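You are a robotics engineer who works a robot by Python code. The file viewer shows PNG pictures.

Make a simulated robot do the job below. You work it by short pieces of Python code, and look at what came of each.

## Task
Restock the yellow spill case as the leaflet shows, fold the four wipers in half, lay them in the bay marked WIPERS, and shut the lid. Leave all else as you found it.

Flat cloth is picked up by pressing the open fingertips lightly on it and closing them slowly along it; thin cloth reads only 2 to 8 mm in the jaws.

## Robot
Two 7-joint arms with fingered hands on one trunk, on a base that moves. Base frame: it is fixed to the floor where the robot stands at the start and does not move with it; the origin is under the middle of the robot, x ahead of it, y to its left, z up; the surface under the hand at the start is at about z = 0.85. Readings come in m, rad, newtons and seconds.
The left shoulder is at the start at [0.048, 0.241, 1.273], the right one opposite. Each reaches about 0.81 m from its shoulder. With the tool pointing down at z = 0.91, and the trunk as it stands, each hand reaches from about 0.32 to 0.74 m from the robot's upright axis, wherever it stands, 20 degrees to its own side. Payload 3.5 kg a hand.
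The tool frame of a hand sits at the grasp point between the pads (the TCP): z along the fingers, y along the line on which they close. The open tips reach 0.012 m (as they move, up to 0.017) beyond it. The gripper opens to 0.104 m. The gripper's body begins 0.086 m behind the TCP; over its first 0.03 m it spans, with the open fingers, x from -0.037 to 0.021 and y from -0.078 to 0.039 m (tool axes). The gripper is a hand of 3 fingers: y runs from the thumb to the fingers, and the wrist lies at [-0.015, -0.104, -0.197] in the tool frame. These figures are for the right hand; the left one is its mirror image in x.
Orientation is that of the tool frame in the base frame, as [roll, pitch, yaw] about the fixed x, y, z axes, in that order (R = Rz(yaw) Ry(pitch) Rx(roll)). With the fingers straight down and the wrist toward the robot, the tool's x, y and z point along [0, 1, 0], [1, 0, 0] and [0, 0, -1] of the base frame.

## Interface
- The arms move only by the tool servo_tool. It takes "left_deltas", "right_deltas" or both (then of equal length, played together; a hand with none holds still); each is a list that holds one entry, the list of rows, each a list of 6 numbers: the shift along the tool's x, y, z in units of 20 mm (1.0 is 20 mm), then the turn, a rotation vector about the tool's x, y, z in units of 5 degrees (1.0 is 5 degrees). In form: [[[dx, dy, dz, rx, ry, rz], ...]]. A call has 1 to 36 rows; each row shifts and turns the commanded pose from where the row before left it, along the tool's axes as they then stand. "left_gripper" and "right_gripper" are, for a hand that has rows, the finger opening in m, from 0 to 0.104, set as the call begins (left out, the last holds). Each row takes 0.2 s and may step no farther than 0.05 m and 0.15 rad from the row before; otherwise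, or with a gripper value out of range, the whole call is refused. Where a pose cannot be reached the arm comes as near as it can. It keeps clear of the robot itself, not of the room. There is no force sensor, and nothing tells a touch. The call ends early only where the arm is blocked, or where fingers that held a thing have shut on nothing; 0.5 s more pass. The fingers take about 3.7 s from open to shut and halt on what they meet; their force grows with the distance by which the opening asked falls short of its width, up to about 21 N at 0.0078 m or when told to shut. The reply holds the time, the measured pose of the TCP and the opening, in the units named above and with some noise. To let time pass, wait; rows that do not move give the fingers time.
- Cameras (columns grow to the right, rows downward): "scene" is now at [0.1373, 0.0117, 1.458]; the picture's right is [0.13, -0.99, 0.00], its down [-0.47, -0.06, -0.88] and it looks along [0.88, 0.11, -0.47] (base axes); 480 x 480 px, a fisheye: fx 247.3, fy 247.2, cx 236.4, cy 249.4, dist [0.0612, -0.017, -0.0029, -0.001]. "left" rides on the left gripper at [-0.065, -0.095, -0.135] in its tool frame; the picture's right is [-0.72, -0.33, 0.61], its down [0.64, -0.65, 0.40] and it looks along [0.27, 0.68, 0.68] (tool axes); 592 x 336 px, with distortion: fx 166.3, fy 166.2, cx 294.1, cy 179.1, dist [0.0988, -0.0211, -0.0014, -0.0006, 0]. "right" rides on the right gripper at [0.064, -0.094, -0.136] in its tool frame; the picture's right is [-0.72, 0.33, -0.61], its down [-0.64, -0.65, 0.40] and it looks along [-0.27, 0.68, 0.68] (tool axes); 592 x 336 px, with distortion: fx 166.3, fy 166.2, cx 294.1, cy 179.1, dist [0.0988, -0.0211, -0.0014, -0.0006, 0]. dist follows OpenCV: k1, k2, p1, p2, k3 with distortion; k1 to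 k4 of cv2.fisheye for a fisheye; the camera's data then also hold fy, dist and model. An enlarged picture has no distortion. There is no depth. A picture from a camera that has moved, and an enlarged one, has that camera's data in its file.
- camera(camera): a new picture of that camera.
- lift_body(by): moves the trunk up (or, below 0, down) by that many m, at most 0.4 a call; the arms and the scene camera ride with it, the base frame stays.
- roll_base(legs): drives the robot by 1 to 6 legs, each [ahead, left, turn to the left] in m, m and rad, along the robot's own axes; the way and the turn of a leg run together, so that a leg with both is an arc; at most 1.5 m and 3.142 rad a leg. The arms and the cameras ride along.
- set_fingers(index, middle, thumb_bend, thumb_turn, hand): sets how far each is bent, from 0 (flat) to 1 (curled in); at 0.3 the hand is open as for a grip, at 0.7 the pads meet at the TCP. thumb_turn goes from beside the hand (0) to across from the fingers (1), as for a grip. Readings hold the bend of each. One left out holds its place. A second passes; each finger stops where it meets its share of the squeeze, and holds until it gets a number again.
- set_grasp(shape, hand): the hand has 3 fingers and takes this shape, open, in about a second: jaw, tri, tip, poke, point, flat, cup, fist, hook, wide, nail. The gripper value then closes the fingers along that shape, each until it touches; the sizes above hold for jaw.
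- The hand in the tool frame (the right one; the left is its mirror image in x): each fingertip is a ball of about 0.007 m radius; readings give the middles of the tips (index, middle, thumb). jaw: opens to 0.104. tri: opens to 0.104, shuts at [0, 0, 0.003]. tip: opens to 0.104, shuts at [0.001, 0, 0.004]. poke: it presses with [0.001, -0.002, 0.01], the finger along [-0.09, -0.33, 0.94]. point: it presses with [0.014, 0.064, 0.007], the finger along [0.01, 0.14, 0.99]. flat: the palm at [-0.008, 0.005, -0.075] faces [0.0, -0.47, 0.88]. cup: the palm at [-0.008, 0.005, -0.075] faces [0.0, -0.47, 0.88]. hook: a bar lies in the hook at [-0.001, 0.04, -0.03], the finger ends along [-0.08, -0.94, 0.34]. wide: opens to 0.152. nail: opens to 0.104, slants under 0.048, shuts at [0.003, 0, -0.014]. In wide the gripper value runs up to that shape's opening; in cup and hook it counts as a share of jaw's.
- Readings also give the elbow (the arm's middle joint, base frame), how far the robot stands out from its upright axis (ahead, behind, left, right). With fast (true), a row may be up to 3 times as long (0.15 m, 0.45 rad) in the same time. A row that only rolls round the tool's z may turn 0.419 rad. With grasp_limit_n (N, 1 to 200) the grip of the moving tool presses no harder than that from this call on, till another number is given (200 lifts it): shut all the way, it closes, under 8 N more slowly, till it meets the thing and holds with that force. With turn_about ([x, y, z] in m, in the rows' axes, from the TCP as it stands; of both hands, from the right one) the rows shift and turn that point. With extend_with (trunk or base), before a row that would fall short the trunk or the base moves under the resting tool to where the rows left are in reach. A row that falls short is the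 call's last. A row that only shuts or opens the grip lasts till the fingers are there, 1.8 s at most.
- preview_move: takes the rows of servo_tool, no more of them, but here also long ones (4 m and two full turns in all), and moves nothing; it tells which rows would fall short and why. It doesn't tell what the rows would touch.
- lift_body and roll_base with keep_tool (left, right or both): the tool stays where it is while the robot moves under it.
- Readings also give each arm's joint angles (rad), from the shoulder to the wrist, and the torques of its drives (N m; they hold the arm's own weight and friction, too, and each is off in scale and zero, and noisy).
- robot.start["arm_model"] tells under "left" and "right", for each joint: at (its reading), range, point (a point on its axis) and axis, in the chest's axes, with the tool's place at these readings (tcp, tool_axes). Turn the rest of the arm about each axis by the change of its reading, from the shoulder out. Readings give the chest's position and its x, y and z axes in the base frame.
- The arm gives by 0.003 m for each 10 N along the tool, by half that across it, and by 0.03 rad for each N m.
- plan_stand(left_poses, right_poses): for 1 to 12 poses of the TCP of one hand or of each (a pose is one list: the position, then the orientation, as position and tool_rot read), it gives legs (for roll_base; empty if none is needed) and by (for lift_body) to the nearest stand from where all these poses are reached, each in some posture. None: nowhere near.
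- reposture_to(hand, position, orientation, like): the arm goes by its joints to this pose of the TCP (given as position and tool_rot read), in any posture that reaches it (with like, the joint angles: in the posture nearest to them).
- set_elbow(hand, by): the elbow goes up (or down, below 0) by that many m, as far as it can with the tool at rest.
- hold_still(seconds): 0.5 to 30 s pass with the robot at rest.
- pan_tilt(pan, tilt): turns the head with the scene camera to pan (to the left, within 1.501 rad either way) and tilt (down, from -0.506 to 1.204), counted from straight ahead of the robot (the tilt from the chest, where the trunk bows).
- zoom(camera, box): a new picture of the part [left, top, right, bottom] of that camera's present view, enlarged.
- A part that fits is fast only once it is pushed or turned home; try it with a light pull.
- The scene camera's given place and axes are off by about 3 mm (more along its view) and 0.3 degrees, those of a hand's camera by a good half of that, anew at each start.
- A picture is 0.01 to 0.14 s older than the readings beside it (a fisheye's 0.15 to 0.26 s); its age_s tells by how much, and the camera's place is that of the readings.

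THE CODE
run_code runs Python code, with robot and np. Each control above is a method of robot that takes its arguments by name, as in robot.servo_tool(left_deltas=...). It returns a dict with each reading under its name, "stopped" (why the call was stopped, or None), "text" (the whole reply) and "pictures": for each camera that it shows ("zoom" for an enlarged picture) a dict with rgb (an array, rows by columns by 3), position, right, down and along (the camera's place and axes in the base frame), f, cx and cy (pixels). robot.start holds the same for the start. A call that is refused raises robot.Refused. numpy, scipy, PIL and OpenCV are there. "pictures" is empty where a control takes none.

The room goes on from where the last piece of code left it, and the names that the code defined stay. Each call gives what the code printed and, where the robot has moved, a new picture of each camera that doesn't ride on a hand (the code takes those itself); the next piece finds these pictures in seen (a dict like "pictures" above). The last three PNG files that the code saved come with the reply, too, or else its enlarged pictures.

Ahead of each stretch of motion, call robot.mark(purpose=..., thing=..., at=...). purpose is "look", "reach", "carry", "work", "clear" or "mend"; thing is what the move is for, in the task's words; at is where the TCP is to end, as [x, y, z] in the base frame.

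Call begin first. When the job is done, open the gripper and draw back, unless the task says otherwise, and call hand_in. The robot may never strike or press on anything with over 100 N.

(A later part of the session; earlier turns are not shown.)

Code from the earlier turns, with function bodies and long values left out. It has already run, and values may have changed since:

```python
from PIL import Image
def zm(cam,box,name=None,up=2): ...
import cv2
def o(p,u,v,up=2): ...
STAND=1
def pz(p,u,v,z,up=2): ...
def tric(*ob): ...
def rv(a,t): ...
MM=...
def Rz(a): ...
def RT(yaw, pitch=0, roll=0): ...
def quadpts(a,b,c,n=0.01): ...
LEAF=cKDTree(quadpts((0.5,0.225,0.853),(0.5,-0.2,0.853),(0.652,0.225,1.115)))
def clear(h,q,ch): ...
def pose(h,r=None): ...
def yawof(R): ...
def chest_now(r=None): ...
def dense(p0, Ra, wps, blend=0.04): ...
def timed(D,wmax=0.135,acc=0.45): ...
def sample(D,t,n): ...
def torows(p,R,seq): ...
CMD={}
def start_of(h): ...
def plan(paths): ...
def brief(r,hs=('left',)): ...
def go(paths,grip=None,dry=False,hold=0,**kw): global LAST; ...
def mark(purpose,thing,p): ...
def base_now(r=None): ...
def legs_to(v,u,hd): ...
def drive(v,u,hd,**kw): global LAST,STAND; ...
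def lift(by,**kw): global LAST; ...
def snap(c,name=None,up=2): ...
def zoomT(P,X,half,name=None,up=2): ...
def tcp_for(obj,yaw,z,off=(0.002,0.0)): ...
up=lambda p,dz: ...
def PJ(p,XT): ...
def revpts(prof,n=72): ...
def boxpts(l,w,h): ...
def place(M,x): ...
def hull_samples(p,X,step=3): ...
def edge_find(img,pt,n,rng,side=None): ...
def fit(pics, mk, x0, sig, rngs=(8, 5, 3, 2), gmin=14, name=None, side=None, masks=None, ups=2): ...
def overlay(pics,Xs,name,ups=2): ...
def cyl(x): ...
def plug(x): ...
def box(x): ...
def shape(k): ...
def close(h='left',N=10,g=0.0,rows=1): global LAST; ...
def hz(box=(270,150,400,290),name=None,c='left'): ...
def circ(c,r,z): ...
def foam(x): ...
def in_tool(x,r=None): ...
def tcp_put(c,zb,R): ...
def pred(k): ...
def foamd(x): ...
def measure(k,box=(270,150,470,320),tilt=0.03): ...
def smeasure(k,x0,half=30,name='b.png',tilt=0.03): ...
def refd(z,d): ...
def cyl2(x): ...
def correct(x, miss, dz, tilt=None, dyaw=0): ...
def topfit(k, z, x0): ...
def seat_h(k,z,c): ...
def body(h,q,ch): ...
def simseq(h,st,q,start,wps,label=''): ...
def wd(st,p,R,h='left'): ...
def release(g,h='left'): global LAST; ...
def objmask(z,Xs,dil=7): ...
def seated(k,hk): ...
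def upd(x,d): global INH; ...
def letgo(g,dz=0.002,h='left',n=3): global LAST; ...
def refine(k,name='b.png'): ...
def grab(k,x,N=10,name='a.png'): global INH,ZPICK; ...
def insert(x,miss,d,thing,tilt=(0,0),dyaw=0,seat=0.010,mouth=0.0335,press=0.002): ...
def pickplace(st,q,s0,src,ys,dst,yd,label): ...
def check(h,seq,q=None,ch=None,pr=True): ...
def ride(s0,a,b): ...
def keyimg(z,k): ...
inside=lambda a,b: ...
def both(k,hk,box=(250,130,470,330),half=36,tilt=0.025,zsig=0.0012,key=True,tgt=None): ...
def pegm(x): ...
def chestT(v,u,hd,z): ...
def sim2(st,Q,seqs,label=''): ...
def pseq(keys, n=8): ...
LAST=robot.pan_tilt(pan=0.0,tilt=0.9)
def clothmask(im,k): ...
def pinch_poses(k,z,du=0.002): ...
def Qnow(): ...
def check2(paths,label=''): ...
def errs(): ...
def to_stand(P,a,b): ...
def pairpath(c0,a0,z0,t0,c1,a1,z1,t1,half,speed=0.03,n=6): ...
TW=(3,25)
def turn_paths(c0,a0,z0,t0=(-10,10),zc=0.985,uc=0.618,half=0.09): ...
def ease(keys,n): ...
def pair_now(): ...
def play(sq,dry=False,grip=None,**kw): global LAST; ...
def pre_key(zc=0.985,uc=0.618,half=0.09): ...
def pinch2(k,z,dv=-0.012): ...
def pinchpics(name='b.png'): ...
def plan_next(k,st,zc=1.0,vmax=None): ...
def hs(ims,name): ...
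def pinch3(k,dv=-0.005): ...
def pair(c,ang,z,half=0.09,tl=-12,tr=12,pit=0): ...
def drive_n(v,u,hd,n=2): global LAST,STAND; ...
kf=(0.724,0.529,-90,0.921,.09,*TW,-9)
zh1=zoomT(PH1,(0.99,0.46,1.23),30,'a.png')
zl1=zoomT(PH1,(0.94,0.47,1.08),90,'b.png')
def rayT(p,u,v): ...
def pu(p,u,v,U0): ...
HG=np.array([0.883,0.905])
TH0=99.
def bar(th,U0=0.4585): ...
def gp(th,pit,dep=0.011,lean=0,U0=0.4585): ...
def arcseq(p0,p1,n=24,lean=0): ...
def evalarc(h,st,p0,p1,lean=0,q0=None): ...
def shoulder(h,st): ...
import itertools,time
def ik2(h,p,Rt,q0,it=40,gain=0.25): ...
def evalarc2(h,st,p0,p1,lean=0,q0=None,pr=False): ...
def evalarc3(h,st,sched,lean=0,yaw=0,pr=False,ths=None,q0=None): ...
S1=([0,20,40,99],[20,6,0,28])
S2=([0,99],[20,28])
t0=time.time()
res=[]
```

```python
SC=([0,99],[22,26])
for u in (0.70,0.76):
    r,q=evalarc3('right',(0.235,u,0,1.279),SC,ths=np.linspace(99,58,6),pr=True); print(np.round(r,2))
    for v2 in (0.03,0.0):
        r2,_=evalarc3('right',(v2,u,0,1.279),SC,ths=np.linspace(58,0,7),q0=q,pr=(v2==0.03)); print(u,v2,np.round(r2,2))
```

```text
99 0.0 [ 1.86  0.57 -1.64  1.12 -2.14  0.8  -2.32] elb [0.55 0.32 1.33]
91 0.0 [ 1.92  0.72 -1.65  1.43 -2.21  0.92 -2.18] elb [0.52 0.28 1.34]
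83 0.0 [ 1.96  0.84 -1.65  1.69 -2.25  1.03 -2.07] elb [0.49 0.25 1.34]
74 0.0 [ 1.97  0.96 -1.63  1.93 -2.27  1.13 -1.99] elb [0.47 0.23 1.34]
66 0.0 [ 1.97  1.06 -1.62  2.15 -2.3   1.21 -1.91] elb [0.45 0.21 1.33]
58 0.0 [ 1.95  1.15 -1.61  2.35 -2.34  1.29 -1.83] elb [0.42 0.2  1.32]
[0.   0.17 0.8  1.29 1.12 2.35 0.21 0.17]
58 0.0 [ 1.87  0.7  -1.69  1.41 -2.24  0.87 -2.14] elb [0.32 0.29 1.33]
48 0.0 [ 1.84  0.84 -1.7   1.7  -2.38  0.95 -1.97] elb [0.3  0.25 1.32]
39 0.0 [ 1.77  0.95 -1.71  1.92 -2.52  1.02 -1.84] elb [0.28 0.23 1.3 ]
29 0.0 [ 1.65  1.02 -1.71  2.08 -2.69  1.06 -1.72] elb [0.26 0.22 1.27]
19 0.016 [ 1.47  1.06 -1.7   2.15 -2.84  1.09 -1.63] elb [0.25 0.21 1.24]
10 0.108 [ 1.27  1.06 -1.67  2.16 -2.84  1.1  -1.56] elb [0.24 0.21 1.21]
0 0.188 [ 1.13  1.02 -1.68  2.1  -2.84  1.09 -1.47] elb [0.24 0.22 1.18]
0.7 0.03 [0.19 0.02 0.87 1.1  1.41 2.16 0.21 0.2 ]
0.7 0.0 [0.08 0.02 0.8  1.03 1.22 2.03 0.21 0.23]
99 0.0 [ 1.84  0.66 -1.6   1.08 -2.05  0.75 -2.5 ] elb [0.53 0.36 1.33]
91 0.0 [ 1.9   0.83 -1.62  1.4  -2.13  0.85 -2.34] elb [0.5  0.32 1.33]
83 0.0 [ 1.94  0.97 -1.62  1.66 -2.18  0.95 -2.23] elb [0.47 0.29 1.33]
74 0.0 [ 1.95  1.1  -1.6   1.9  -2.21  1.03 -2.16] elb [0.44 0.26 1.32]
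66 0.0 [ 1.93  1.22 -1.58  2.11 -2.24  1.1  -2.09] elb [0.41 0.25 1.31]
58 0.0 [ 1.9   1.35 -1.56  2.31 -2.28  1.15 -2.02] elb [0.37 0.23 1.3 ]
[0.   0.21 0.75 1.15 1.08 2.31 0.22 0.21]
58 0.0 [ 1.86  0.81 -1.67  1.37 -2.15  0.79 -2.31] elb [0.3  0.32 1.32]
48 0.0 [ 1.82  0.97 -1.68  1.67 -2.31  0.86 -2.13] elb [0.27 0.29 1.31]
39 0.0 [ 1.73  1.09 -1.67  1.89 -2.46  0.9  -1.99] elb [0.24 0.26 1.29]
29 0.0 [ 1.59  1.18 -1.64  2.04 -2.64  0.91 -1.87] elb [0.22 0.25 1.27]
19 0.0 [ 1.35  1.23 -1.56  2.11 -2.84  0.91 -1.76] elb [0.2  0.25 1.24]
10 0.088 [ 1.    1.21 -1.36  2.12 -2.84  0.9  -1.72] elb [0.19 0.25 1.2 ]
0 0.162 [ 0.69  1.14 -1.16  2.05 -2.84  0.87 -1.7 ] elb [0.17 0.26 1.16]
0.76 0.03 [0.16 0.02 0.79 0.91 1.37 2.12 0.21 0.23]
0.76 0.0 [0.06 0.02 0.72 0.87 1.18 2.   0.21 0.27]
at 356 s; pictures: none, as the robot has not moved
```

```python
t0=time.time(); res=[]
def score(r): return -10*r[0]+min(r[1],r[2]-0.3,r[4]-0.45,r[7]+0.1,0.35)
for h,us,hds in (('right',(0.55,0.62,0.70),(0,12)),('left',(0.45,0.55,0.65),(-20,-38))):
  for u,hd,z in itertools.product(us,hds,(1.2,1.279,1.36)):
    for p1 in (14,22):
      SC=([0,99],[p1,26])
      r,q=evalarc3(h,(0.235,u,hd,z),SC,ths=np.linspace(99,58,4))
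      if r[0]>0.003: continue
      for v2 in (0.08,0.0):
        r2,_=evalarc3(h,(v2,u,hd,z),SC,ths=np.linspace(58,0,7),q0=q); res.append((min(score(r),score(r2)),h,u,hd,z,p1,v2,np.round(r,2),np.round(r2,2)))
print(time.time()-t0)
for h in ('right','left'):
    for x in sorted([x for x in res if x[1]==h],key=lambda x:-x[0])[:8]: print(round(x[0],2),*x[1:])
```

```text
6.3357367515563965
0.2 right 0.55 0 1.2 14 0.0 [0.   0.4  0.98 1.49 0.93 2.11 0.16 0.1 ] [0.   0.23 1.04 1.31 0.98 2.02 0.21 0.19]
0.19 right 0.55 0 1.2 14 0.08 [0.   0.4  0.98 1.49 0.93 2.11 0.16 0.1 ] [0.   0.19 1.21 1.49 1.48 2.32 0.18 0.11]
0.16 right 0.55 12 1.2 14 0.0 [0.   0.22 1.11 1.64 1.31 2.29 0.15 0.09] [0.   0.16 1.17 1.44 1.34 2.24 0.2  0.18]
0.15 right 0.62 0 1.2 14 0.0 [0.   0.31 0.97 1.47 1.04 2.2  0.16 0.12] [0.   0.15 1.01 1.25 1.09 2.11 0.21 0.2 ]
0.13 right 0.7 0 1.2 14 0.0 [0.   0.29 0.94 1.41 1.07 2.23 0.17 0.16] [0.   0.13 0.96 1.12 1.12 2.13 0.21 0.23]
0.07 right 0.55 0 1.279 14 0.0 [0.   0.32 0.86 1.44 0.98 2.19 0.21 0.13] [0.   0.07 0.93 1.21 1.02 1.88 0.21 0.21]
0.07 right 0.62 12 1.2 14 0.0 [0.   0.14 1.11 1.64 1.38 2.37 0.13 0.11] [0.   0.07 1.15 1.35 1.41 2.31 0.21 0.19]
0.07 right 0.55 0 1.2 22 0.08 [0.   0.35 0.98 1.5  0.93 2.16 0.16 0.1 ] [0.   0.07 1.2  1.58 1.54 2.36 0.19 0.09]
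0.21 left 0.55 -20 1.2 14 0.08 [0.   0.31 1.31 1.7  1.02 1.95 0.23 0.11] [0.   0.32 1.47 1.68 1.47 2.13 0.21 0.12]
0.21 left 0.55 -20 1.2 14 0.0 [0.   0.31 1.31 1.7  1.02 1.95 0.23 0.11] [0.   0.42 1.32 1.58 1.06 1.93 0.21 0.19]
0.2 left 0.55 -20 1.2 22 0.08 [0.   0.3  1.31 1.71 1.02 1.99 0.23 0.1 ] [0.   0.21 1.48 1.79 1.52 2.15 0.21 0.1 ]
0.2 left 0.55 -20 1.2 22 0.0 [0.   0.3  1.31 1.71 1.02 1.99 0.23 0.1 ] [0.   0.33 1.31 1.68 1.13 1.97 0.21 0.18]
0.19 left 0.55 -38 1.2 14 0.0 [0.   0.19 1.51 1.82 1.51 2.23 0.23 0.09] [0.   0.26 1.51 1.73 1.54 2.25 0.21 0.17]
0.18 left 0.45 -20 1.2 14 0.0 [0.   0.27 1.29 1.73 1.35 2.24 0.23 0.08] [0.   0.3  1.33 1.61 1.38 2.21 0.21 0.17]
0.17 left 0.45 -20 1.2 22 0.0 [0.   0.23 1.29 1.74 1.35 2.28 0.23 0.07] [0.   0.26 1.32 1.71 1.44 2.26 0.21 0.15]
0.17 left 0.55 -38 1.2 22 0.0 [0.   0.18 1.51 1.83 1.51 2.27 0.23 0.08] [0.   0.17 1.51 1.84 1.59 2.28 0.21 0.15]
at 356 s; pictures: none, as the robot has not moved
```

```python
t0=time.time(); res=[]
for v,u,hd,z,(p0,p1) in itertools.product((0.08,0.12,0.16),(0.42,0.5,0.58,0.66),(-20,-38,-55),(1.2,1.279,1.36),((35,15),(50,15))):
    r,q=evalarc3('left',(v,u,hd,z),([0,50,99],[p1,p1,p0])); res.append((score(r),v,u,hd,z,p0,p1,np.round(r,2)))
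print(time.time()-t0)
for x in sorted(res,key=lambda x:-x[0])[:16]: print(round(x[0],2),*x[1:])
```

```text
9.30874752998352
0.15 0.12 0.42 -20 1.36 35 15 [0.   0.15 0.74 1.86 0.65 2.35 0.21 0.07]
0.11 0.08 0.66 -55 1.36 50 15 [0.   0.15 0.86 1.86 0.81 2.08 0.21 0.01]
0.11 0.12 0.42 -20 1.36 50 15 [0.   0.11 0.61 1.9  0.81 2.35 0.21 0.07]
0.1 0.08 0.66 -55 1.279 50 15 [ 0.    0.15  0.96  1.86  0.98  2.21  0.21 -0.  ]
0.09 0.12 0.58 -38 1.36 50 15 [ 0.    0.11  0.87  1.9   0.91  2.15  0.21 -0.01]
0.09 0.12 0.66 -55 1.36 35 15 [ 0.    0.15  1.14  1.86  1.04  2.14  0.21 -0.01]
0.09 0.12 0.66 -55 1.36 50 15 [ 0.    0.2   1.01  1.81  1.12  2.14  0.21 -0.01]
0.08 0.12 0.58 -55 1.36 50 15 [ 0.    0.1   1.04  1.88  1.39  2.41  0.21 -0.02]
0.08 0.16 0.66 -38 1.36 50 15 [ 0.    0.12  0.96  1.89  0.77  1.9   0.21 -0.02]
0.08 0.16 0.66 -38 1.36 35 15 [ 0.    0.08  1.02  1.93  0.64  1.9   0.21 -0.02]
0.07 0.12 0.66 -55 1.279 50 15 [ 0.    0.1   1.08  1.9   1.24  2.26  0.21 -0.03]
0.07 0.12 0.66 -55 1.279 35 15 [ 0.    0.1   1.24  1.9   1.11  2.26  0.21 -0.03]
0.07 0.16 0.5 -20 1.2 35 15 [0.   0.07 1.18 1.92 0.87 2.45 0.21 0.02]
0.07 0.08 0.66 -55 1.2 50 15 [ 0.    0.07  1.03  1.94  1.03  2.31  0.21 -0.01]
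0.06 0.16 0.66 -55 1.36 50 15 [ 0.    0.16  1.1   1.85  1.34  2.19  0.21 -0.04]
0.06 0.16 0.66 -55 1.36 35 15 [ 0.    0.16  1.24  1.85  1.28  2.19  0.21 -0.04]
at 356 s; pictures: none, as the robot has not moved
```

```python
def lid_dist(X,th):
    t=np.radians(th); er=np.array([-np.cos(t),np.sin(t)]); en=np.array([np.sin(t),np.cos(t)]); d=X[:,[0,2]]-HG
    r=d@er; n=d@en; u=X[:,1]
    a=np.maximum(np.maximum(-r,r-0.320),0); b=np.maximum(np.maximum(-n,n-0.056),0); c=np.maximum(np.maximum(0.256-u,u-0.661),0)
    return np.sqrt(a*a+b*b+c*c)
SC=([0,99],[20,26])
for u,hd in ((0.55,-15),(0.58,-22),(0.63,-25),(0.66,-32)):
    r,q=evalarc3('left',(0.235,u,hd,1.279),SC,ths=np.linspace(99,58,5))
    r2,_=evalarc3('left',(0.04,u,hd,1.279),SC,ths=np.linspace(58,0,7),q0=q); print(u,hd,np.round(r,2),np.round(r2,2))
st=(0.235,0.58,-22,1.279)
r,q=evalarc3('left',st,SC,ths=np.linspace(99,58,5),pr=True); evalarc3('left',(0.04,*st[1:]),SC,ths=np.linspace(58,0,7),q0=q,pr=True)
# fingertip / hand clearance to the lid along the arc
for th in (99,80,58,30,10,0):
    p,R=gp(th,np.interp(th,*SC))
    pts=np.array([[0,s*y,z] for s in (1,-1) for y,z in ((0.0075,0.004),(0.02,-0.014),(0.036,-0.04),(0.04,-0.07))]); rad=np.array([.007,.009,.011,.018]*2)
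    print(th,np.round(lid_dist(p+pts@R.T,th)-rad,3))
```

```text
0.55 -15 [0.03 0.02 1.31 1.99 0.88 1.96 0.22 0.13] [0.   0.33 1.38 1.68 1.23 1.85 0.21 0.16]
0.58 -22 [0.02 0.02 1.4  1.99 1.   1.97 0.23 0.09] [0.   0.13 1.6  1.88 1.3  1.87 0.21 0.08]
0.63 -25 [0.03 0.02 1.36 1.99 0.83 1.82 0.23 0.1 ] [0.   0.11 1.59 1.89 1.16 1.73 0.21 0.1 ]
0.66 -32 [0.   0.02 1.42 1.99 0.93 1.82 0.23 0.1 ] [0.   0.15 1.61 1.85 1.22 1.73 0.21 0.06]
99 0.0 [ 1.39 -0.03 -0.48  1.   -0.22 -1.4   0.7 ] elb [0.64 0.65 1.23]
89 0.0 [ 1.32  0.01 -0.57  1.33 -0.18 -1.66  0.73] elb [0.64 0.66 1.2 ]
78 0.0 [ 1.26  0.01 -0.63  1.59 -0.19 -1.88  0.76] elb [0.63 0.67 1.18]
68 0.025 [ 1.12 -0.11 -0.59  1.8  -0.4  -1.99  0.65] elb [0.6  0.64 1.15]
58 0.006 [ 0.87 -0.36 -0.54  1.97 -0.8  -1.99  0.39] elb [0.52 0.59 1.1 ]
58 0.0 [ 1.31  0.08 -0.67  1.3  -0.07 -1.62  0.83] elb [0.45 0.68 1.2 ]
48 0.0 [ 1.2   0.12 -0.75  1.55 -0.09 -1.76  0.91] elb [0.44 0.7  1.16]
39 0.0 [ 1.07  0.13 -0.81  1.72 -0.14 -1.85  0.98] elb [0.43 0.7  1.13]
29 0.0 [ 0.92  0.12 -0.84  1.83 -0.26 -1.88  1.01] elb [0.4  0.71 1.09]
19 0.0 [ 0.74  0.09 -0.86  1.87 -0.4  -1.83  1.02] elb [0.36 0.71 1.05]
10 0.0 [ 0.58  0.07 -0.87  1.84 -0.52 -1.72  1.07] elb [0.33 0.72 1.02]
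0 0.0 [ 0.48  0.08 -0.89  1.75 -0.58 -1.6   1.17] elb [0.3  0.74 1.01]
99 [0.02  0.04  0.068 0.088 0.011 0.017 0.029 0.051]
80 [0.015 0.034 0.061 0.084 0.011 0.023 0.043 0.066]
58 [0.012 0.026 0.049 0.073 0.014 0.032 0.058 0.081]
30 [0.011 0.016 0.031 0.054 0.02  0.04  0.069 0.088]
10 [0.014 0.01  0.016 0.039 0.026 0.044 0.069 0.081]
0 [0.015 0.008 0.009 0.031 0.03  0.045 0.067 0.076]
at 356 s; pictures: none, as the robot has not moved
```

```python
for SC in (([0,55,99],[21,42,38]),([0,60,99],[21,50,38])):
  for u,hd,v2 in ((0.55,-15,0.04),(0.58,-22,0.04),(0.63,-25,0.04),(0.66,-32,0.04),(0.66,-32,0.08),(0.69,-38,0.06)):
    r,q=evalarc3('left',(0.235,u,hd,1.279),SC,ths=np.linspace(99,60,5))
    r2,_=evalarc3('left',(v2,u,hd,1.279),SC,ths=np.linspace(60,0,7),q0=q); print(u,hd,v2,np.round(r,2),np.round(r2,2))
for th in (99,80,58,30,10,0):
    p,R=gp(th,np.interp(th,*SC)); print(th,np.round(lid_dist(p+pts@R.T,th)-rad,3))
```

```text
0.55 -15 0.04 [0.   0.14 1.24 1.87 1.09 2.04 0.21 0.12] [0.   0.27 1.39 1.74 1.37 1.87 0.21 0.09]
0.58 -22 0.04 [0.   0.19 1.3  1.82 1.18 2.04 0.21 0.1 ] [0.   0.28 1.44 1.73 1.43 1.88 0.21 0.06]
0.63 -25 0.04 [0.   0.17 1.29 1.84 1.03 1.89 0.21 0.11] [0.   0.25 1.45 1.76 1.3  1.74 0.21 0.07]
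0.66 -32 0.04 [0.   0.18 1.34 1.82 1.11 1.88 0.21 0.1 ] [0.   0.28 1.48 1.73 1.35 1.74 0.21 0.06]
0.66 -32 0.08 [0.   0.18 1.34 1.82 1.11 1.88 0.21 0.1 ] [0.   0.26 1.58 1.75 1.5  1.82 0.21 0.03]
0.69 -38 0.06 [0.   0.18 1.36 1.81 1.14 1.86 0.21 0.1 ] [0.   0.28 1.54 1.73 1.44 1.76 0.21 0.04]
0.55 -15 0.04 [0.   0.25 1.24 1.76 1.09 2.06 0.2  0.11] [0.   0.32 1.32 1.69 1.41 1.87 0.2  0.08]
0.58 -22 0.04 [0.   0.26 1.3  1.74 1.18 2.06 0.2  0.11] [0.   0.32 1.36 1.69 1.47 1.88 0.2  0.06]
0.63 -25 0.04 [0.   0.24 1.29 1.77 1.03 1.91 0.2  0.11] [0.   0.29 1.38 1.71 1.34 1.74 0.2  0.07]
0.66 -32 0.04 [0.   0.25 1.34 1.74 1.11 1.9  0.2  0.1 ] [0.   0.31 1.41 1.7  1.38 1.74 0.2  0.06]
0.66 -32 0.08 [0.   0.25 1.34 1.74 1.11 1.9  0.2  0.1 ] [0.   0.27 1.5  1.72 1.53 1.82 0.2  0.03]
0.69 -38 0.06 [0.   0.25 1.36 1.73 1.14 1.87 0.2  0.1 ] [0.   0.29 1.46 1.7  1.47 1.76 0.2  0.04]
99 [0.023 0.042 0.07  0.086 0.012 0.013 0.02  0.041]
80 [0.019 0.039 0.068 0.088 0.011 0.017 0.03  0.052]
58 [0.015 0.034 0.062 0.085 0.011 0.023 0.042 0.064]
30 [0.011 0.02  0.04  0.063 0.017 0.037 0.065 0.087]
10 [0.013 0.011 0.02  0.043 0.025 0.044 0.07  0.084]
0 [0.015 0.008 0.009 0.032 0.029 0.045 0.068 0.077]
at 356 s; pictures: none, as the robot has not moved
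```

```python
SC=([0,60,99],[21,48,38]); STL=(0.235,0.60,-22,1.279)
B0=(*base_now()[0],base_now()[1],1.279)
Rb=Rz(np.radians(STL[2])); pr_=np.array([STL[0],STL[1],0])+Rb@np.array([0.34,-0.33,1.06])
AFT={'left':(np.array([0.70,0.56,1.13]),RT(-8,28)),'right':(pr_,RT(STL[2]+10))}
PRE=to_stand(AFT,STL,B0); print({h:(PRE[h][0],yawof(PRE[h][1])) for h in PRE})
k1=(0.724,0.521,-90,0.923,.09,*TW,-9); PA=pair(k1[:2],*k1[2:])
paths={'left':[(PA['left'][0]+[0,-0.004,0.055],PA['left'][1],0.02,0.03),(np.array([0.76,0.64,1.06]),RT(-55,8),0.04,0.05),(*PRE['left'],0.04)],
       'right':[(PA['right'][0]+[0,-0.004,0.055],PA['right'][1],0.02,0.03),(np.array([0.52,0.47,1.05]),RT(-50,0),0.045,0.05),(*PRE['right'],0.045)]}
sv=dict(CMD); CMD.update(PA); sq=plan(paths); CMD.update(sv); print(len(sq['left']))
Q=sim2(chest_now(),Qnow(),sq,'clear')
print('leaf after',clear('right',Q['right'],chestT(*STL)),clear('left',Q['left'],chestT(*STL)))
```

```text
{'left': (array([0.6741, 0.6649, 1.13  ]), np.float64(-24.596512482860607)), 'right': (array([0.2998, 0.366 , 1.06  ]), np.float64(-28.596512482860607))}
14
clear    ik 0.072 0.041 env 0.051 arms 0.041 j6 L 1.06..1.99 R 1.01..1.63 L [ 0.9  0.4 -0.9  2.4 -0.2 -2.   1. ] R [ 1.7  1.7 -1.7  2.5 -2.1  1.  -2.4]
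leaf after (np.float64(0.10682186578509532), np.float64(0.4316407549128551), array([0.0554, 0.0873, 1.2741])) (np.float64(0.29726303716100055), np.float64(0.1855884480111122), array([0.6024, 0.8055, 1.084 ]))
at 356 s; pictures: none, as the robot has not moved
```

```python
pr_=np.array([STL[0],STL[1],0])+Rb@np.array([0.43,-0.30,1.19])
AFT={'left':(np.array([0.78,0.54,1.15]),RT(-6,36)),'right':(pr_,RT(STL[2]+3))}
PRE=to_stand(AFT,STL,B0); print({h:(PRE[h][0],yawof(PRE[h][1])) for h in PRE})
paths={'left':[(PA['left'][0]+[0,-0.004,0.055],PA['left'][1],0.02,0.03),(np.array([0.77,0.60,1.07]),RT(-58,12),0.04,0.05),(*PRE['left'],0.04)],
       'right':[(PA['right'][0]+[0,-0.004,0.055],PA['right'][1],0.02,0.03),(np.array([0.53,0.45,1.09]),RT(-52,0),0.045,0.05),(*PRE['right'],0.045)]}
sv=dict(CMD); CMD.update(PA); sq=plan(paths); CMD.update(sv); print(len(sq['left']))
Q=sim2(chest_now(),Qnow(),sq,'clear')
print('after',clear('right',Q['right'],chestT(*STL)),clear('left',Q['left'],chestT(*STL)))
rows={h+'_deltas':[torows(*start_of(h),[PA[h]]+sq[h])] for h in sq}; print(robot.preview_move(**rows)['text'])
```

```text
{'left': (array([0.7451, 0.6229, 1.15  ]), np.float64(-22.59651248286061)), 'right': (array([0.3888, 0.3333, 1.19  ]), np.float64(-35.59651248286062))}
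14
clear    ik 0.000 0.000 env 0.051 arms 0.032 j6 L 1.06..1.87 R 1.43..1.66 L [ 1.   0.4 -1.   2.2 -0.2 -1.9  1.1] R [ 1.8  1.3 -1.4  2.2 -1.8  1.4 -2.3]
after (np.float64(0.09507043890487644), np.float64(0.37395386004392944), array([0.1801, 0.0576, 1.3045])) (np.float64(0.25958540818060016), np.float64(0.1103645211310015), array([0.6254, 0.8195, 1.1163]))
every row is in reach
left fingertips at the last pose, as now bent (base frame): [[0.936, 0.244, 1.148], [0.947, 0.258, 1.148], [0.93, 0.257, 1.139]]
right fingertips at the last pose, as now bent (base frame): [[0.497, 0.14, 1.186], [0.486, 0.13, 1.185], [0.483, 0.149, 1.187]]
at 360 s; pictures: scene
```

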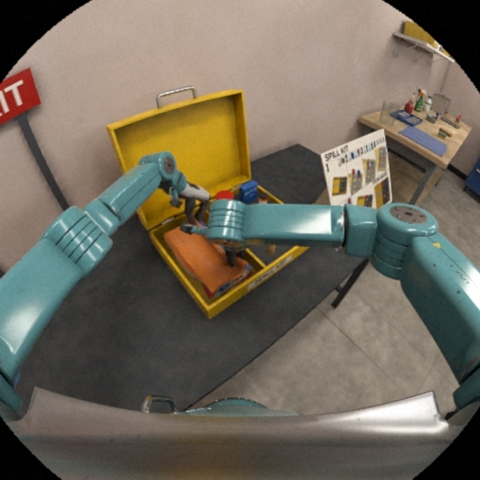

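```python
mark('clear','orange wiper',PRE['left'][0])
play(ease([kf,k1],4),grip={'left':0.024,'right':0.024})
play(plan(paths),grip={'left':0.03,'right':0.04})
P=snap('scene'); pl=snap('left'); pr=snap('right')
z1=zoomT(P,(0.71,0.57,0.89),55,'a.png'); z2=zoomT(P,(0.60,0.56,0.885),24,'b.png')
Image.fromarray(cv2.resize(np.vstack([pl['rgb'],pr['rgb']]),None,fx=2,fy=2,interpolation=cv2.INTER_CUBIC)).save('c.png')
```

```text
t 361.3 stopped=None | left [0.8137 0.5201 0.9229] yaw -87.0 zax [ 0.006  0.158 -0.987] open 0.0263 elbow [0.64 0.8  1.19] | right [0.6335 0.5196 0.9227] yaw -64.8 zax [-0.002  0.156 -0.988] open 0.0248 elbow [0.35 0.43 1.19]
t 364.7 stopped=None | left [0.7442 0.6218 1.1497] yaw -22.7 zax [ 0.54  -0.229 -0.81 ] open 0.0310 elbow [0.67 0.93 1.11] | right [0.3883 0.3323 1.1902] yaw -35.7 zax [ 0.    -0.003 -1.   ] open 0.0389 elbow [0.03 0.33 1.3 ]
at 365 s; pictures: scene, a.png, b.png, c.png
```

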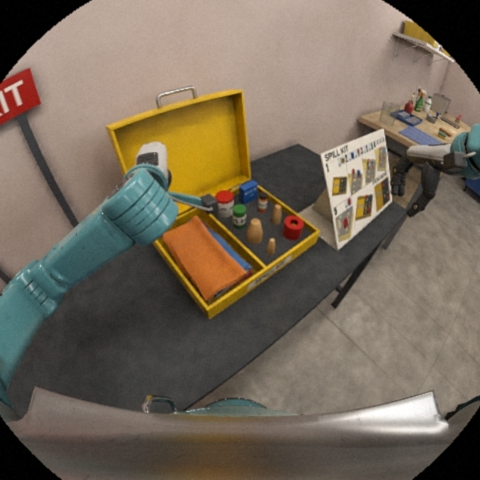

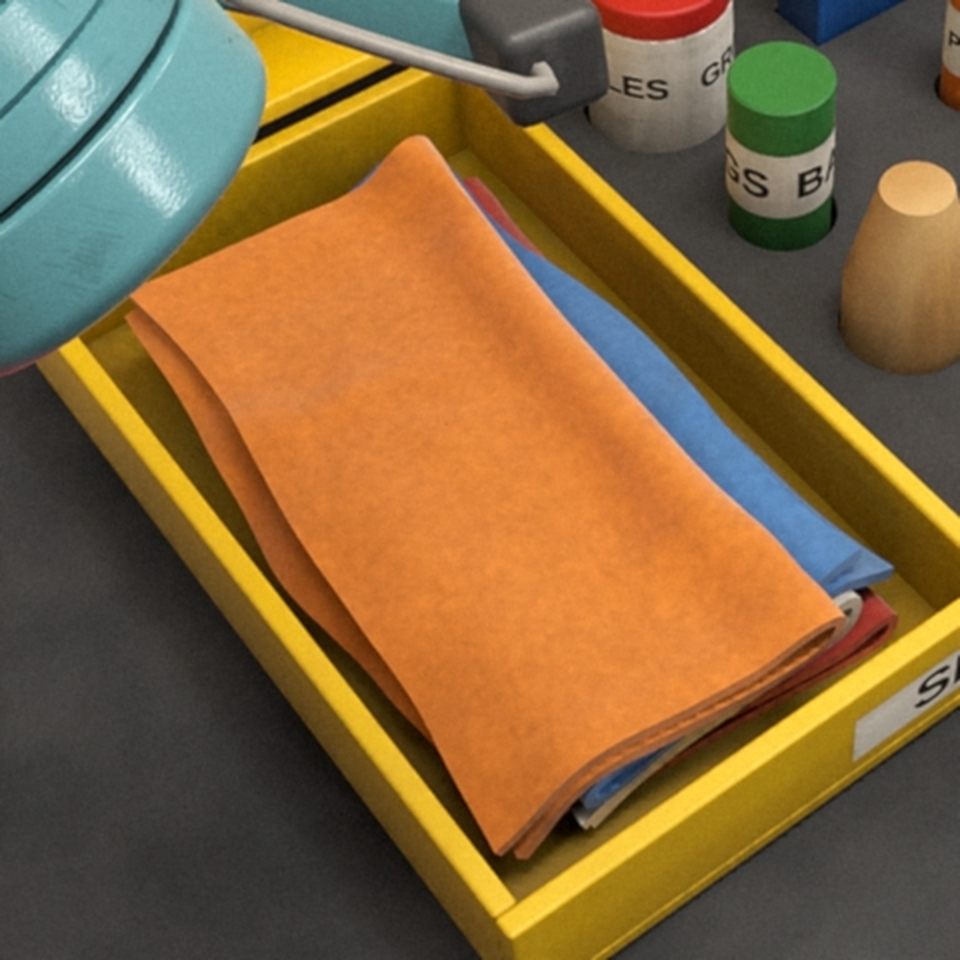

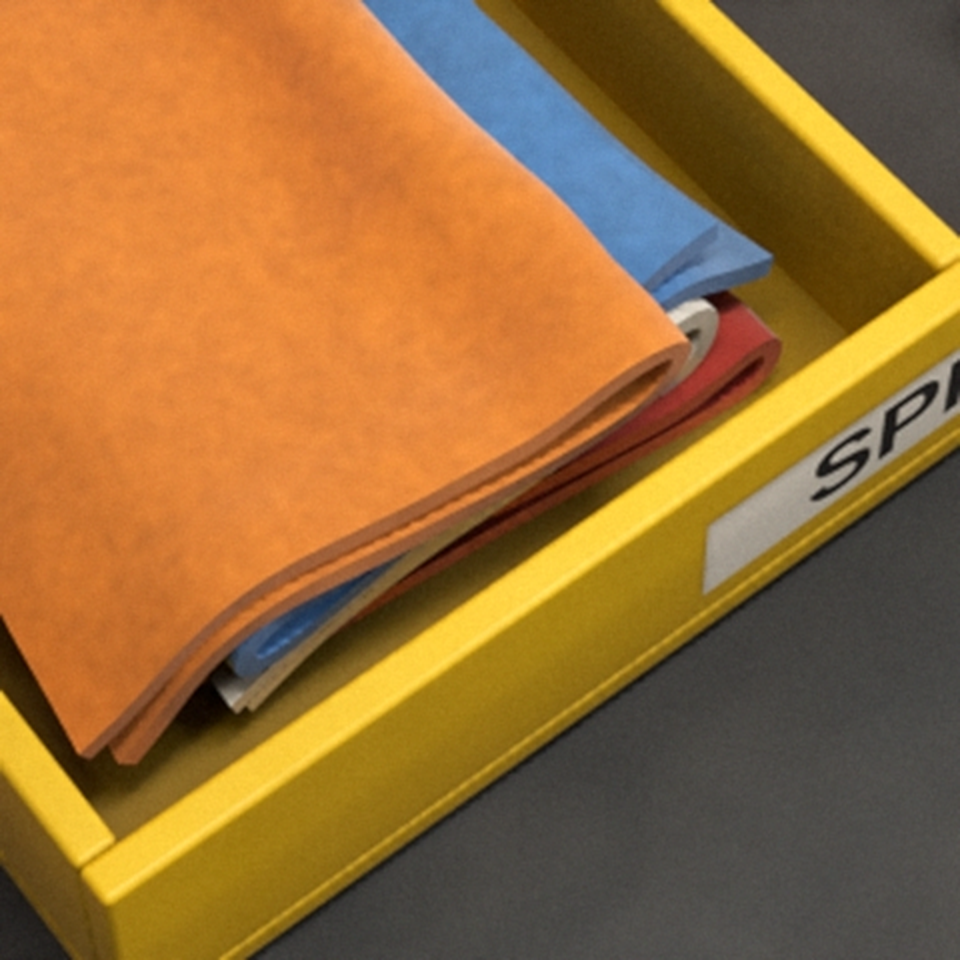

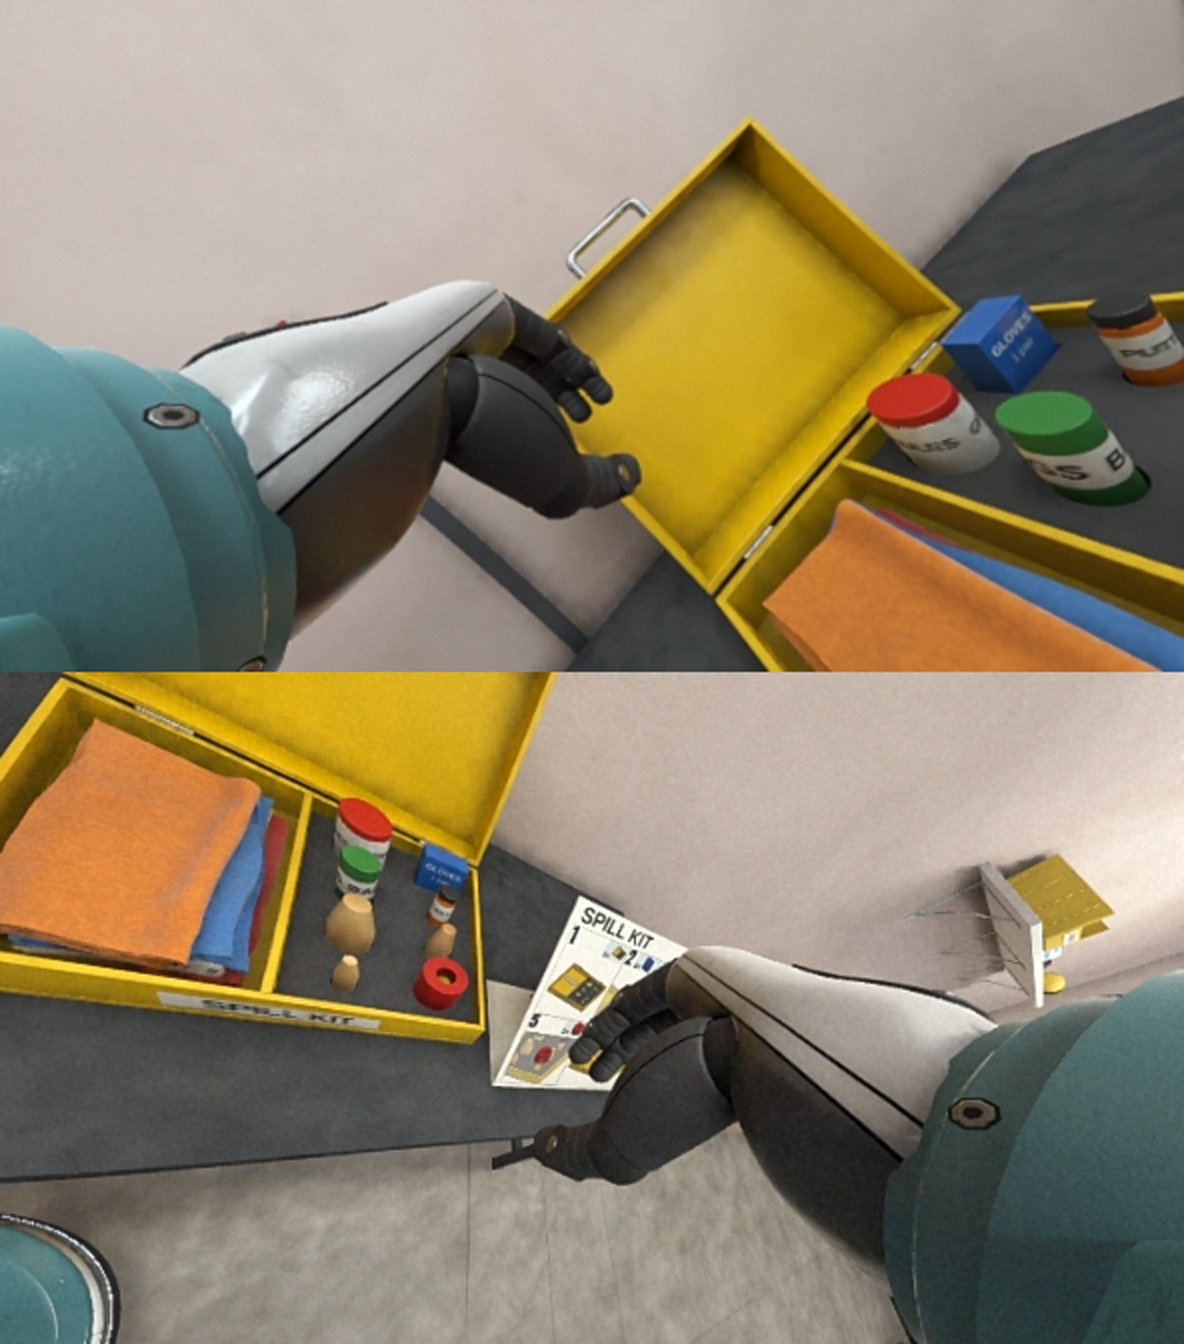

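```python
z3=zoomT(pr,(0.66,0.57,0.89),50,'a.png')
zm_=zoomT(P,(0.575,0.02,0.99),62,'b.png')
z4=zoomT(P,(0.72,0.365,0.92),52,'c.png')
zh2=zoomT(pl,(0.97,0.4585,1.24),30)
```

```text
Traceback (most recent call last):
  File "code162", line 1, in <module>
    z3=zoomT(pr,(0.66,0.57,0.89),50,'a.png')
  File "code18", line 23, in zoomT
    z=zat(P['cam'],corr(P),W(*X),half,name,up); z['cam']=P['cam']; z['stand']=STAND; z['r']=LAST; return z
  File "code9", line 10, in zat
    return zm(camn,[float(u-w),float(v-half),float(u+w),float(v+half)],name,up)
  File "code2", line 3, in zm
    z=robot.zoom(camera=cam, box=box)['pictures']['zoom']
      ~~~~~~~~~~^^^^^^^^^^^^^^^^^^^^^
Refused: -20.646495894226035 is not a number from 0 to 592
at 365 s; pictures: none, as the robot has not moved
```

```python
z3=zm('right',[0,10,170,165],'a.png',2); z3['cam']='right'; z3['stand']=STAND; z3['r']=LAST
zm_=zoomT(P,(0.575,0.02,0.99),62,'b.png')
z4=zoomT(P,(0.72,0.365,0.92),52,'c.png')
zh2=zoomT(pl,(0.97,0.4585,1.24),30)
```

```text
at 365 s; pictures: a.png, b.png, c.png
```

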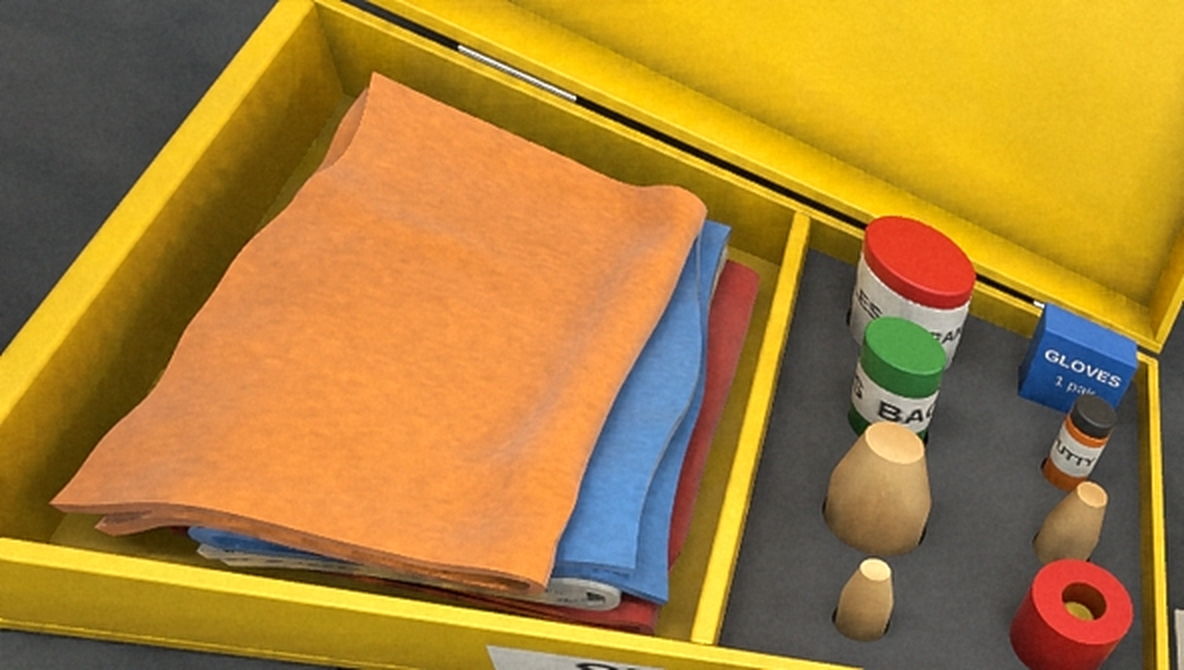

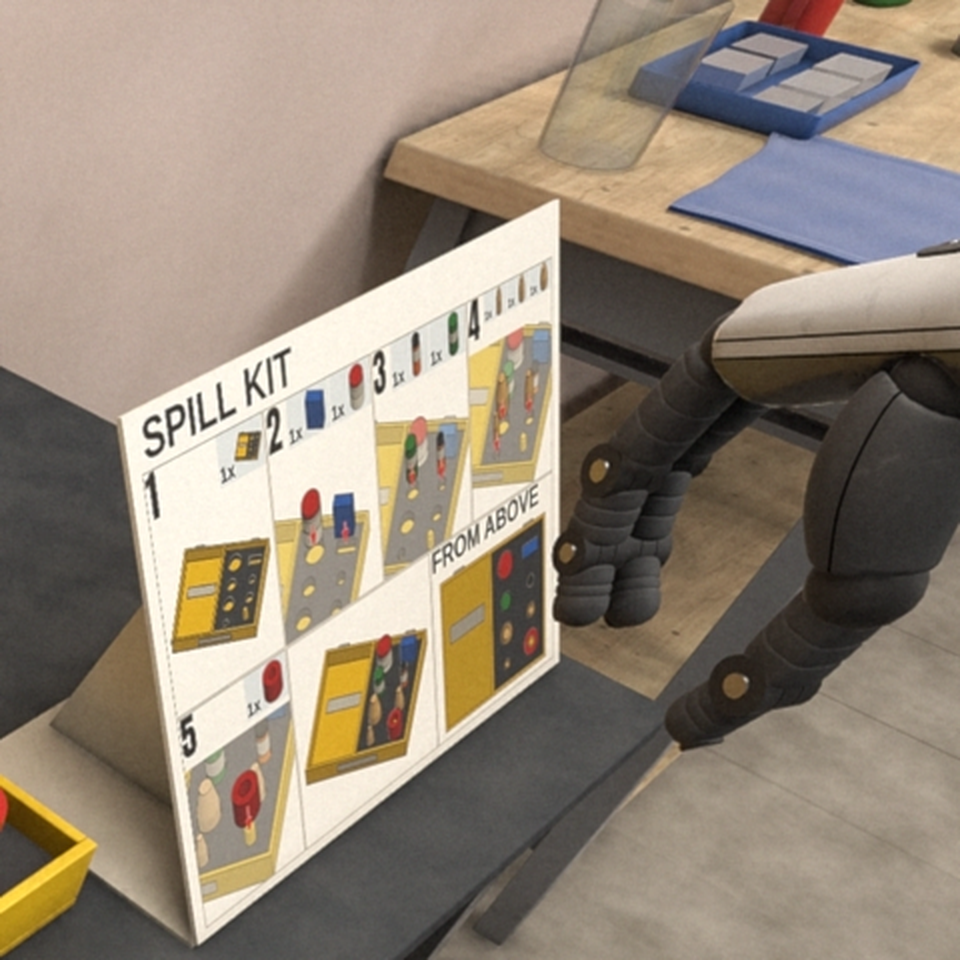

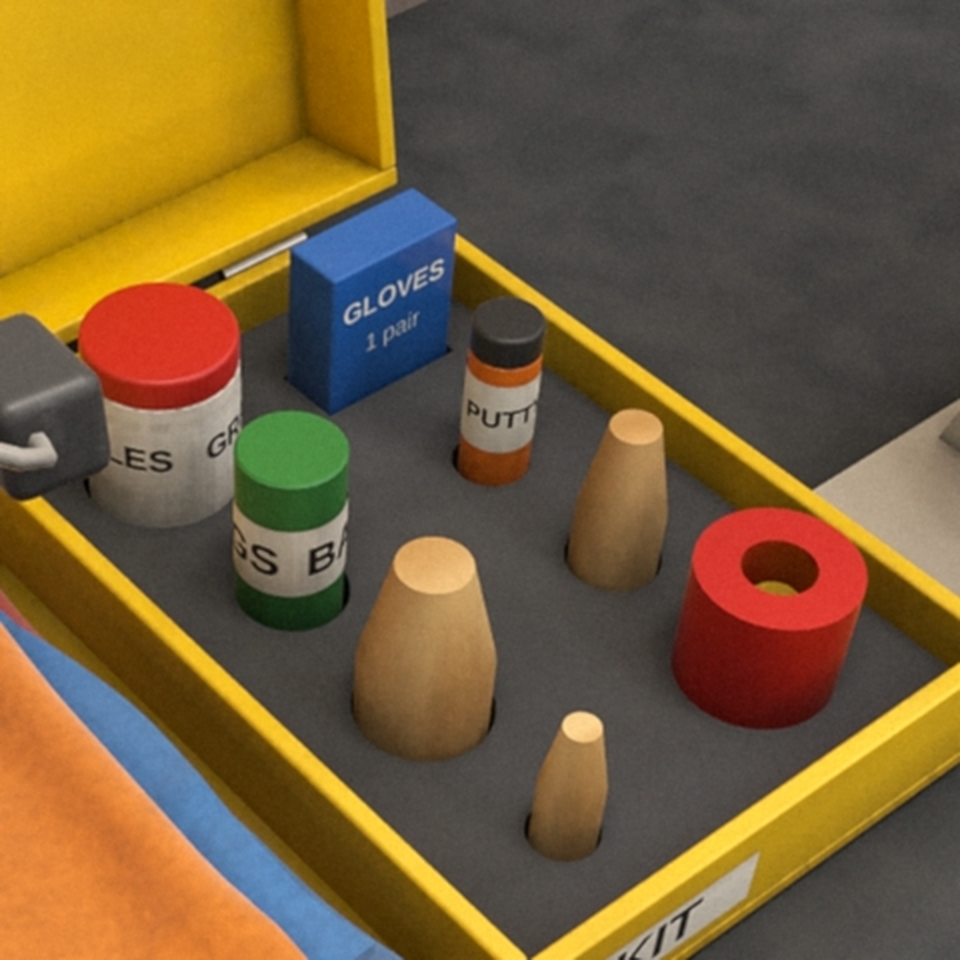

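```python
print('top near',tric(o(z2,85,752),o(z3,52,502)))
print('bot near',tric(o(z2,130,762),o(z3,98,528)))
print('crease near',tric(o(z2,685,345),o(z3,543,583)))
print('top far',tric(o(z1,133,297),o(z3,374,74)))
print('crease far',tric(o(z1,420,137),o(z3,695,195)))
print('blue top near',tric(o(z2,717,227),o(z3,636,572)),'bot',tric(o(z2,772,258),o(z3,667,597)))
print('divider front',tric(o(z2,950,262),o(z3,702,641)), 'rim inner corner',pz(z2,115,840,0.904))
Image.fromarray(cv2.resize(zh2['rgb'],None,fx=2,fy=2,interpolation=cv2.INTER_CUBIC)).save('a.png')
```

```text
top near (array([0.5972, 0.6452, 0.8879]), [0.0001, 0.0001])
bot near (array([0.5951, 0.6384, 0.879 ]), [0.0001, 0.0001])
crease near (array([0.5861, 0.5257, 0.9101]), [0.0002, 0.0002])
top far (array([0.8421, 0.6298, 0.9047]), [0.0002, 0.0002])
crease far (array([0.8326, 0.5168, 0.9202]), [0.0003, 0.0003])
blue top near (array([0.6052, 0.5014, 0.902 ]), [0.0008, 0.0008]) bot (array([0.6017, 0.4912, 0.8889]), [0.0002, 0.0002])
divider front (array([0.5736, 0.4747, 0.9042]), [0.0, 0.0]) rim inner corner [0.5735 0.6535 0.904 ]
at 365 s; pictures: a.png
```

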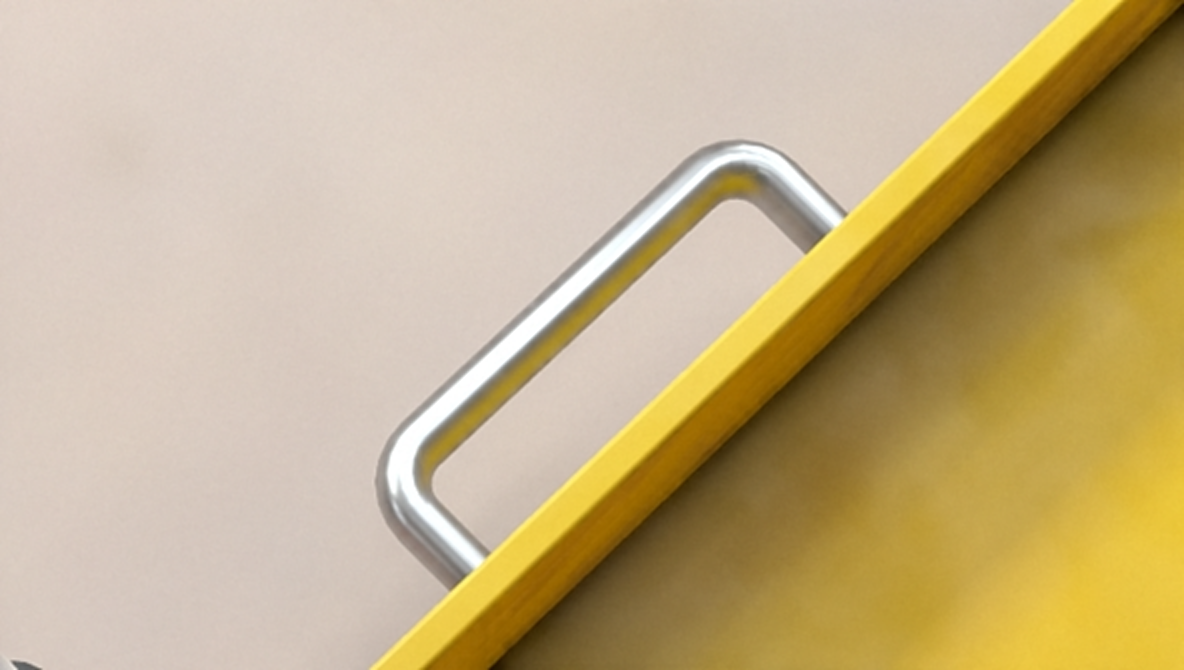

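```python
a=tric(o(zh1,342,490),o(zh2,403,478)); b=tric(o(zh1,733,414),o(zh2,738,168)); print(a,b)
# bar axis as the meet of two planes
def plane(p,A,B):
    a,d1=rayT(p,*A); _,d2=rayT(p,*B); n=np.cross(d1,d2); n/=np.linalg.norm(n); return n,n@a
n1,c1=plane(zh1,(420,474),(660,424)); n2,c2=plane(zh2,(470,393),(660,222))
for U0 in (0.42,0.4585,0.50):
    x=np.linalg.solve(np.array([n1[[0,2]],n2[[0,2]]]),np.array([c1-n1[1]*U0,c2-n2[1]*U0])); print(U0,x)
print('TR front',tric(o(zl1,790,303),o(pl,752,117)))
print('hinge L',tric(o(z3,460,47),o(pl,748,557)),tric(o(z3,575,97),o(pl,773,527)))
print('hinge R',tric(o(z4,226,275),o(pl,910,370)),tric(o(z4,305,237),o(pl,938,343)))
print('dia',np.linalg.norm(pu(zh1,545,418,0.4585)-pu(zh1,552,480,0.4585)), 'feet',pu(zh1,369,674,0.5135),pu(zh1,776,573,0.4035))
```

```text
(array([0.9872, 0.5043, 1.2464]), [0.0021, 0.0021]) (array([0.9874, 0.4001, 1.2453]), [0.0009, 0.0009])
0.42 [0.9825 1.2476]
0.4585 [0.9812 1.2482]
0.5 [0.9798 1.2487]
TR front (array([0.9495, 0.2454, 1.2163]), [0.0001, 0.0001])
hinge L (array([0.877 , 0.6103, 0.911 ]), [0.0002, 0.0002]) (array([0.8788, 0.5714, 0.9097]), [0.0006, 0.0006])
hinge R (array([0.9088, 0.3233, 0.8819]), [0.0003, 0.0003]) (array([0.8838, 0.3025, 0.9047]), [0.0008, 0.0008])
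dia 0.012434377541406166 feet [0.9681 0.5135 1.2169] [0.9681 0.4035 1.217 ]
at 365 s; pictures: none, as the robot has not moved
```

```python
mark('reach','lid',(0.985,0.4585,1.24))
drive(*STL[:3])
P=snap('scene'); pl=snap('left'); pr=snap('right')
zh3=zoomT(P,(0.98,0.4585,1.235),30,'a.png'); zl3=zoomT(P,(0.94,0.46,1.08),95,'b.png')
Image.fromarray(cv2.resize(np.vstack([pl['rgb'],pr['rgb']]),None,fx=2,fy=2,interpolation=cv2.INTER_CUBIC)).save('c.png')
```

```text
base (array([0.2367, 0.6006]), np.float64(-22.027494384757134))
t 366.8 stopped=None | left [0.7811 0.5388 1.1498] yaw -6.3 zax [ 0.581 -0.066 -0.811] open 0.0310 elbow [0.62 0.82 1.11] | right [0.5227 0.1604 1.1897] yaw -19.3 zax [ 0.001 -0.003 -1.   ] open 0.0389 elbow [0.18 0.06 1.3 ]
at 367 s; pictures: scene, a.png, b.png, c.png
```

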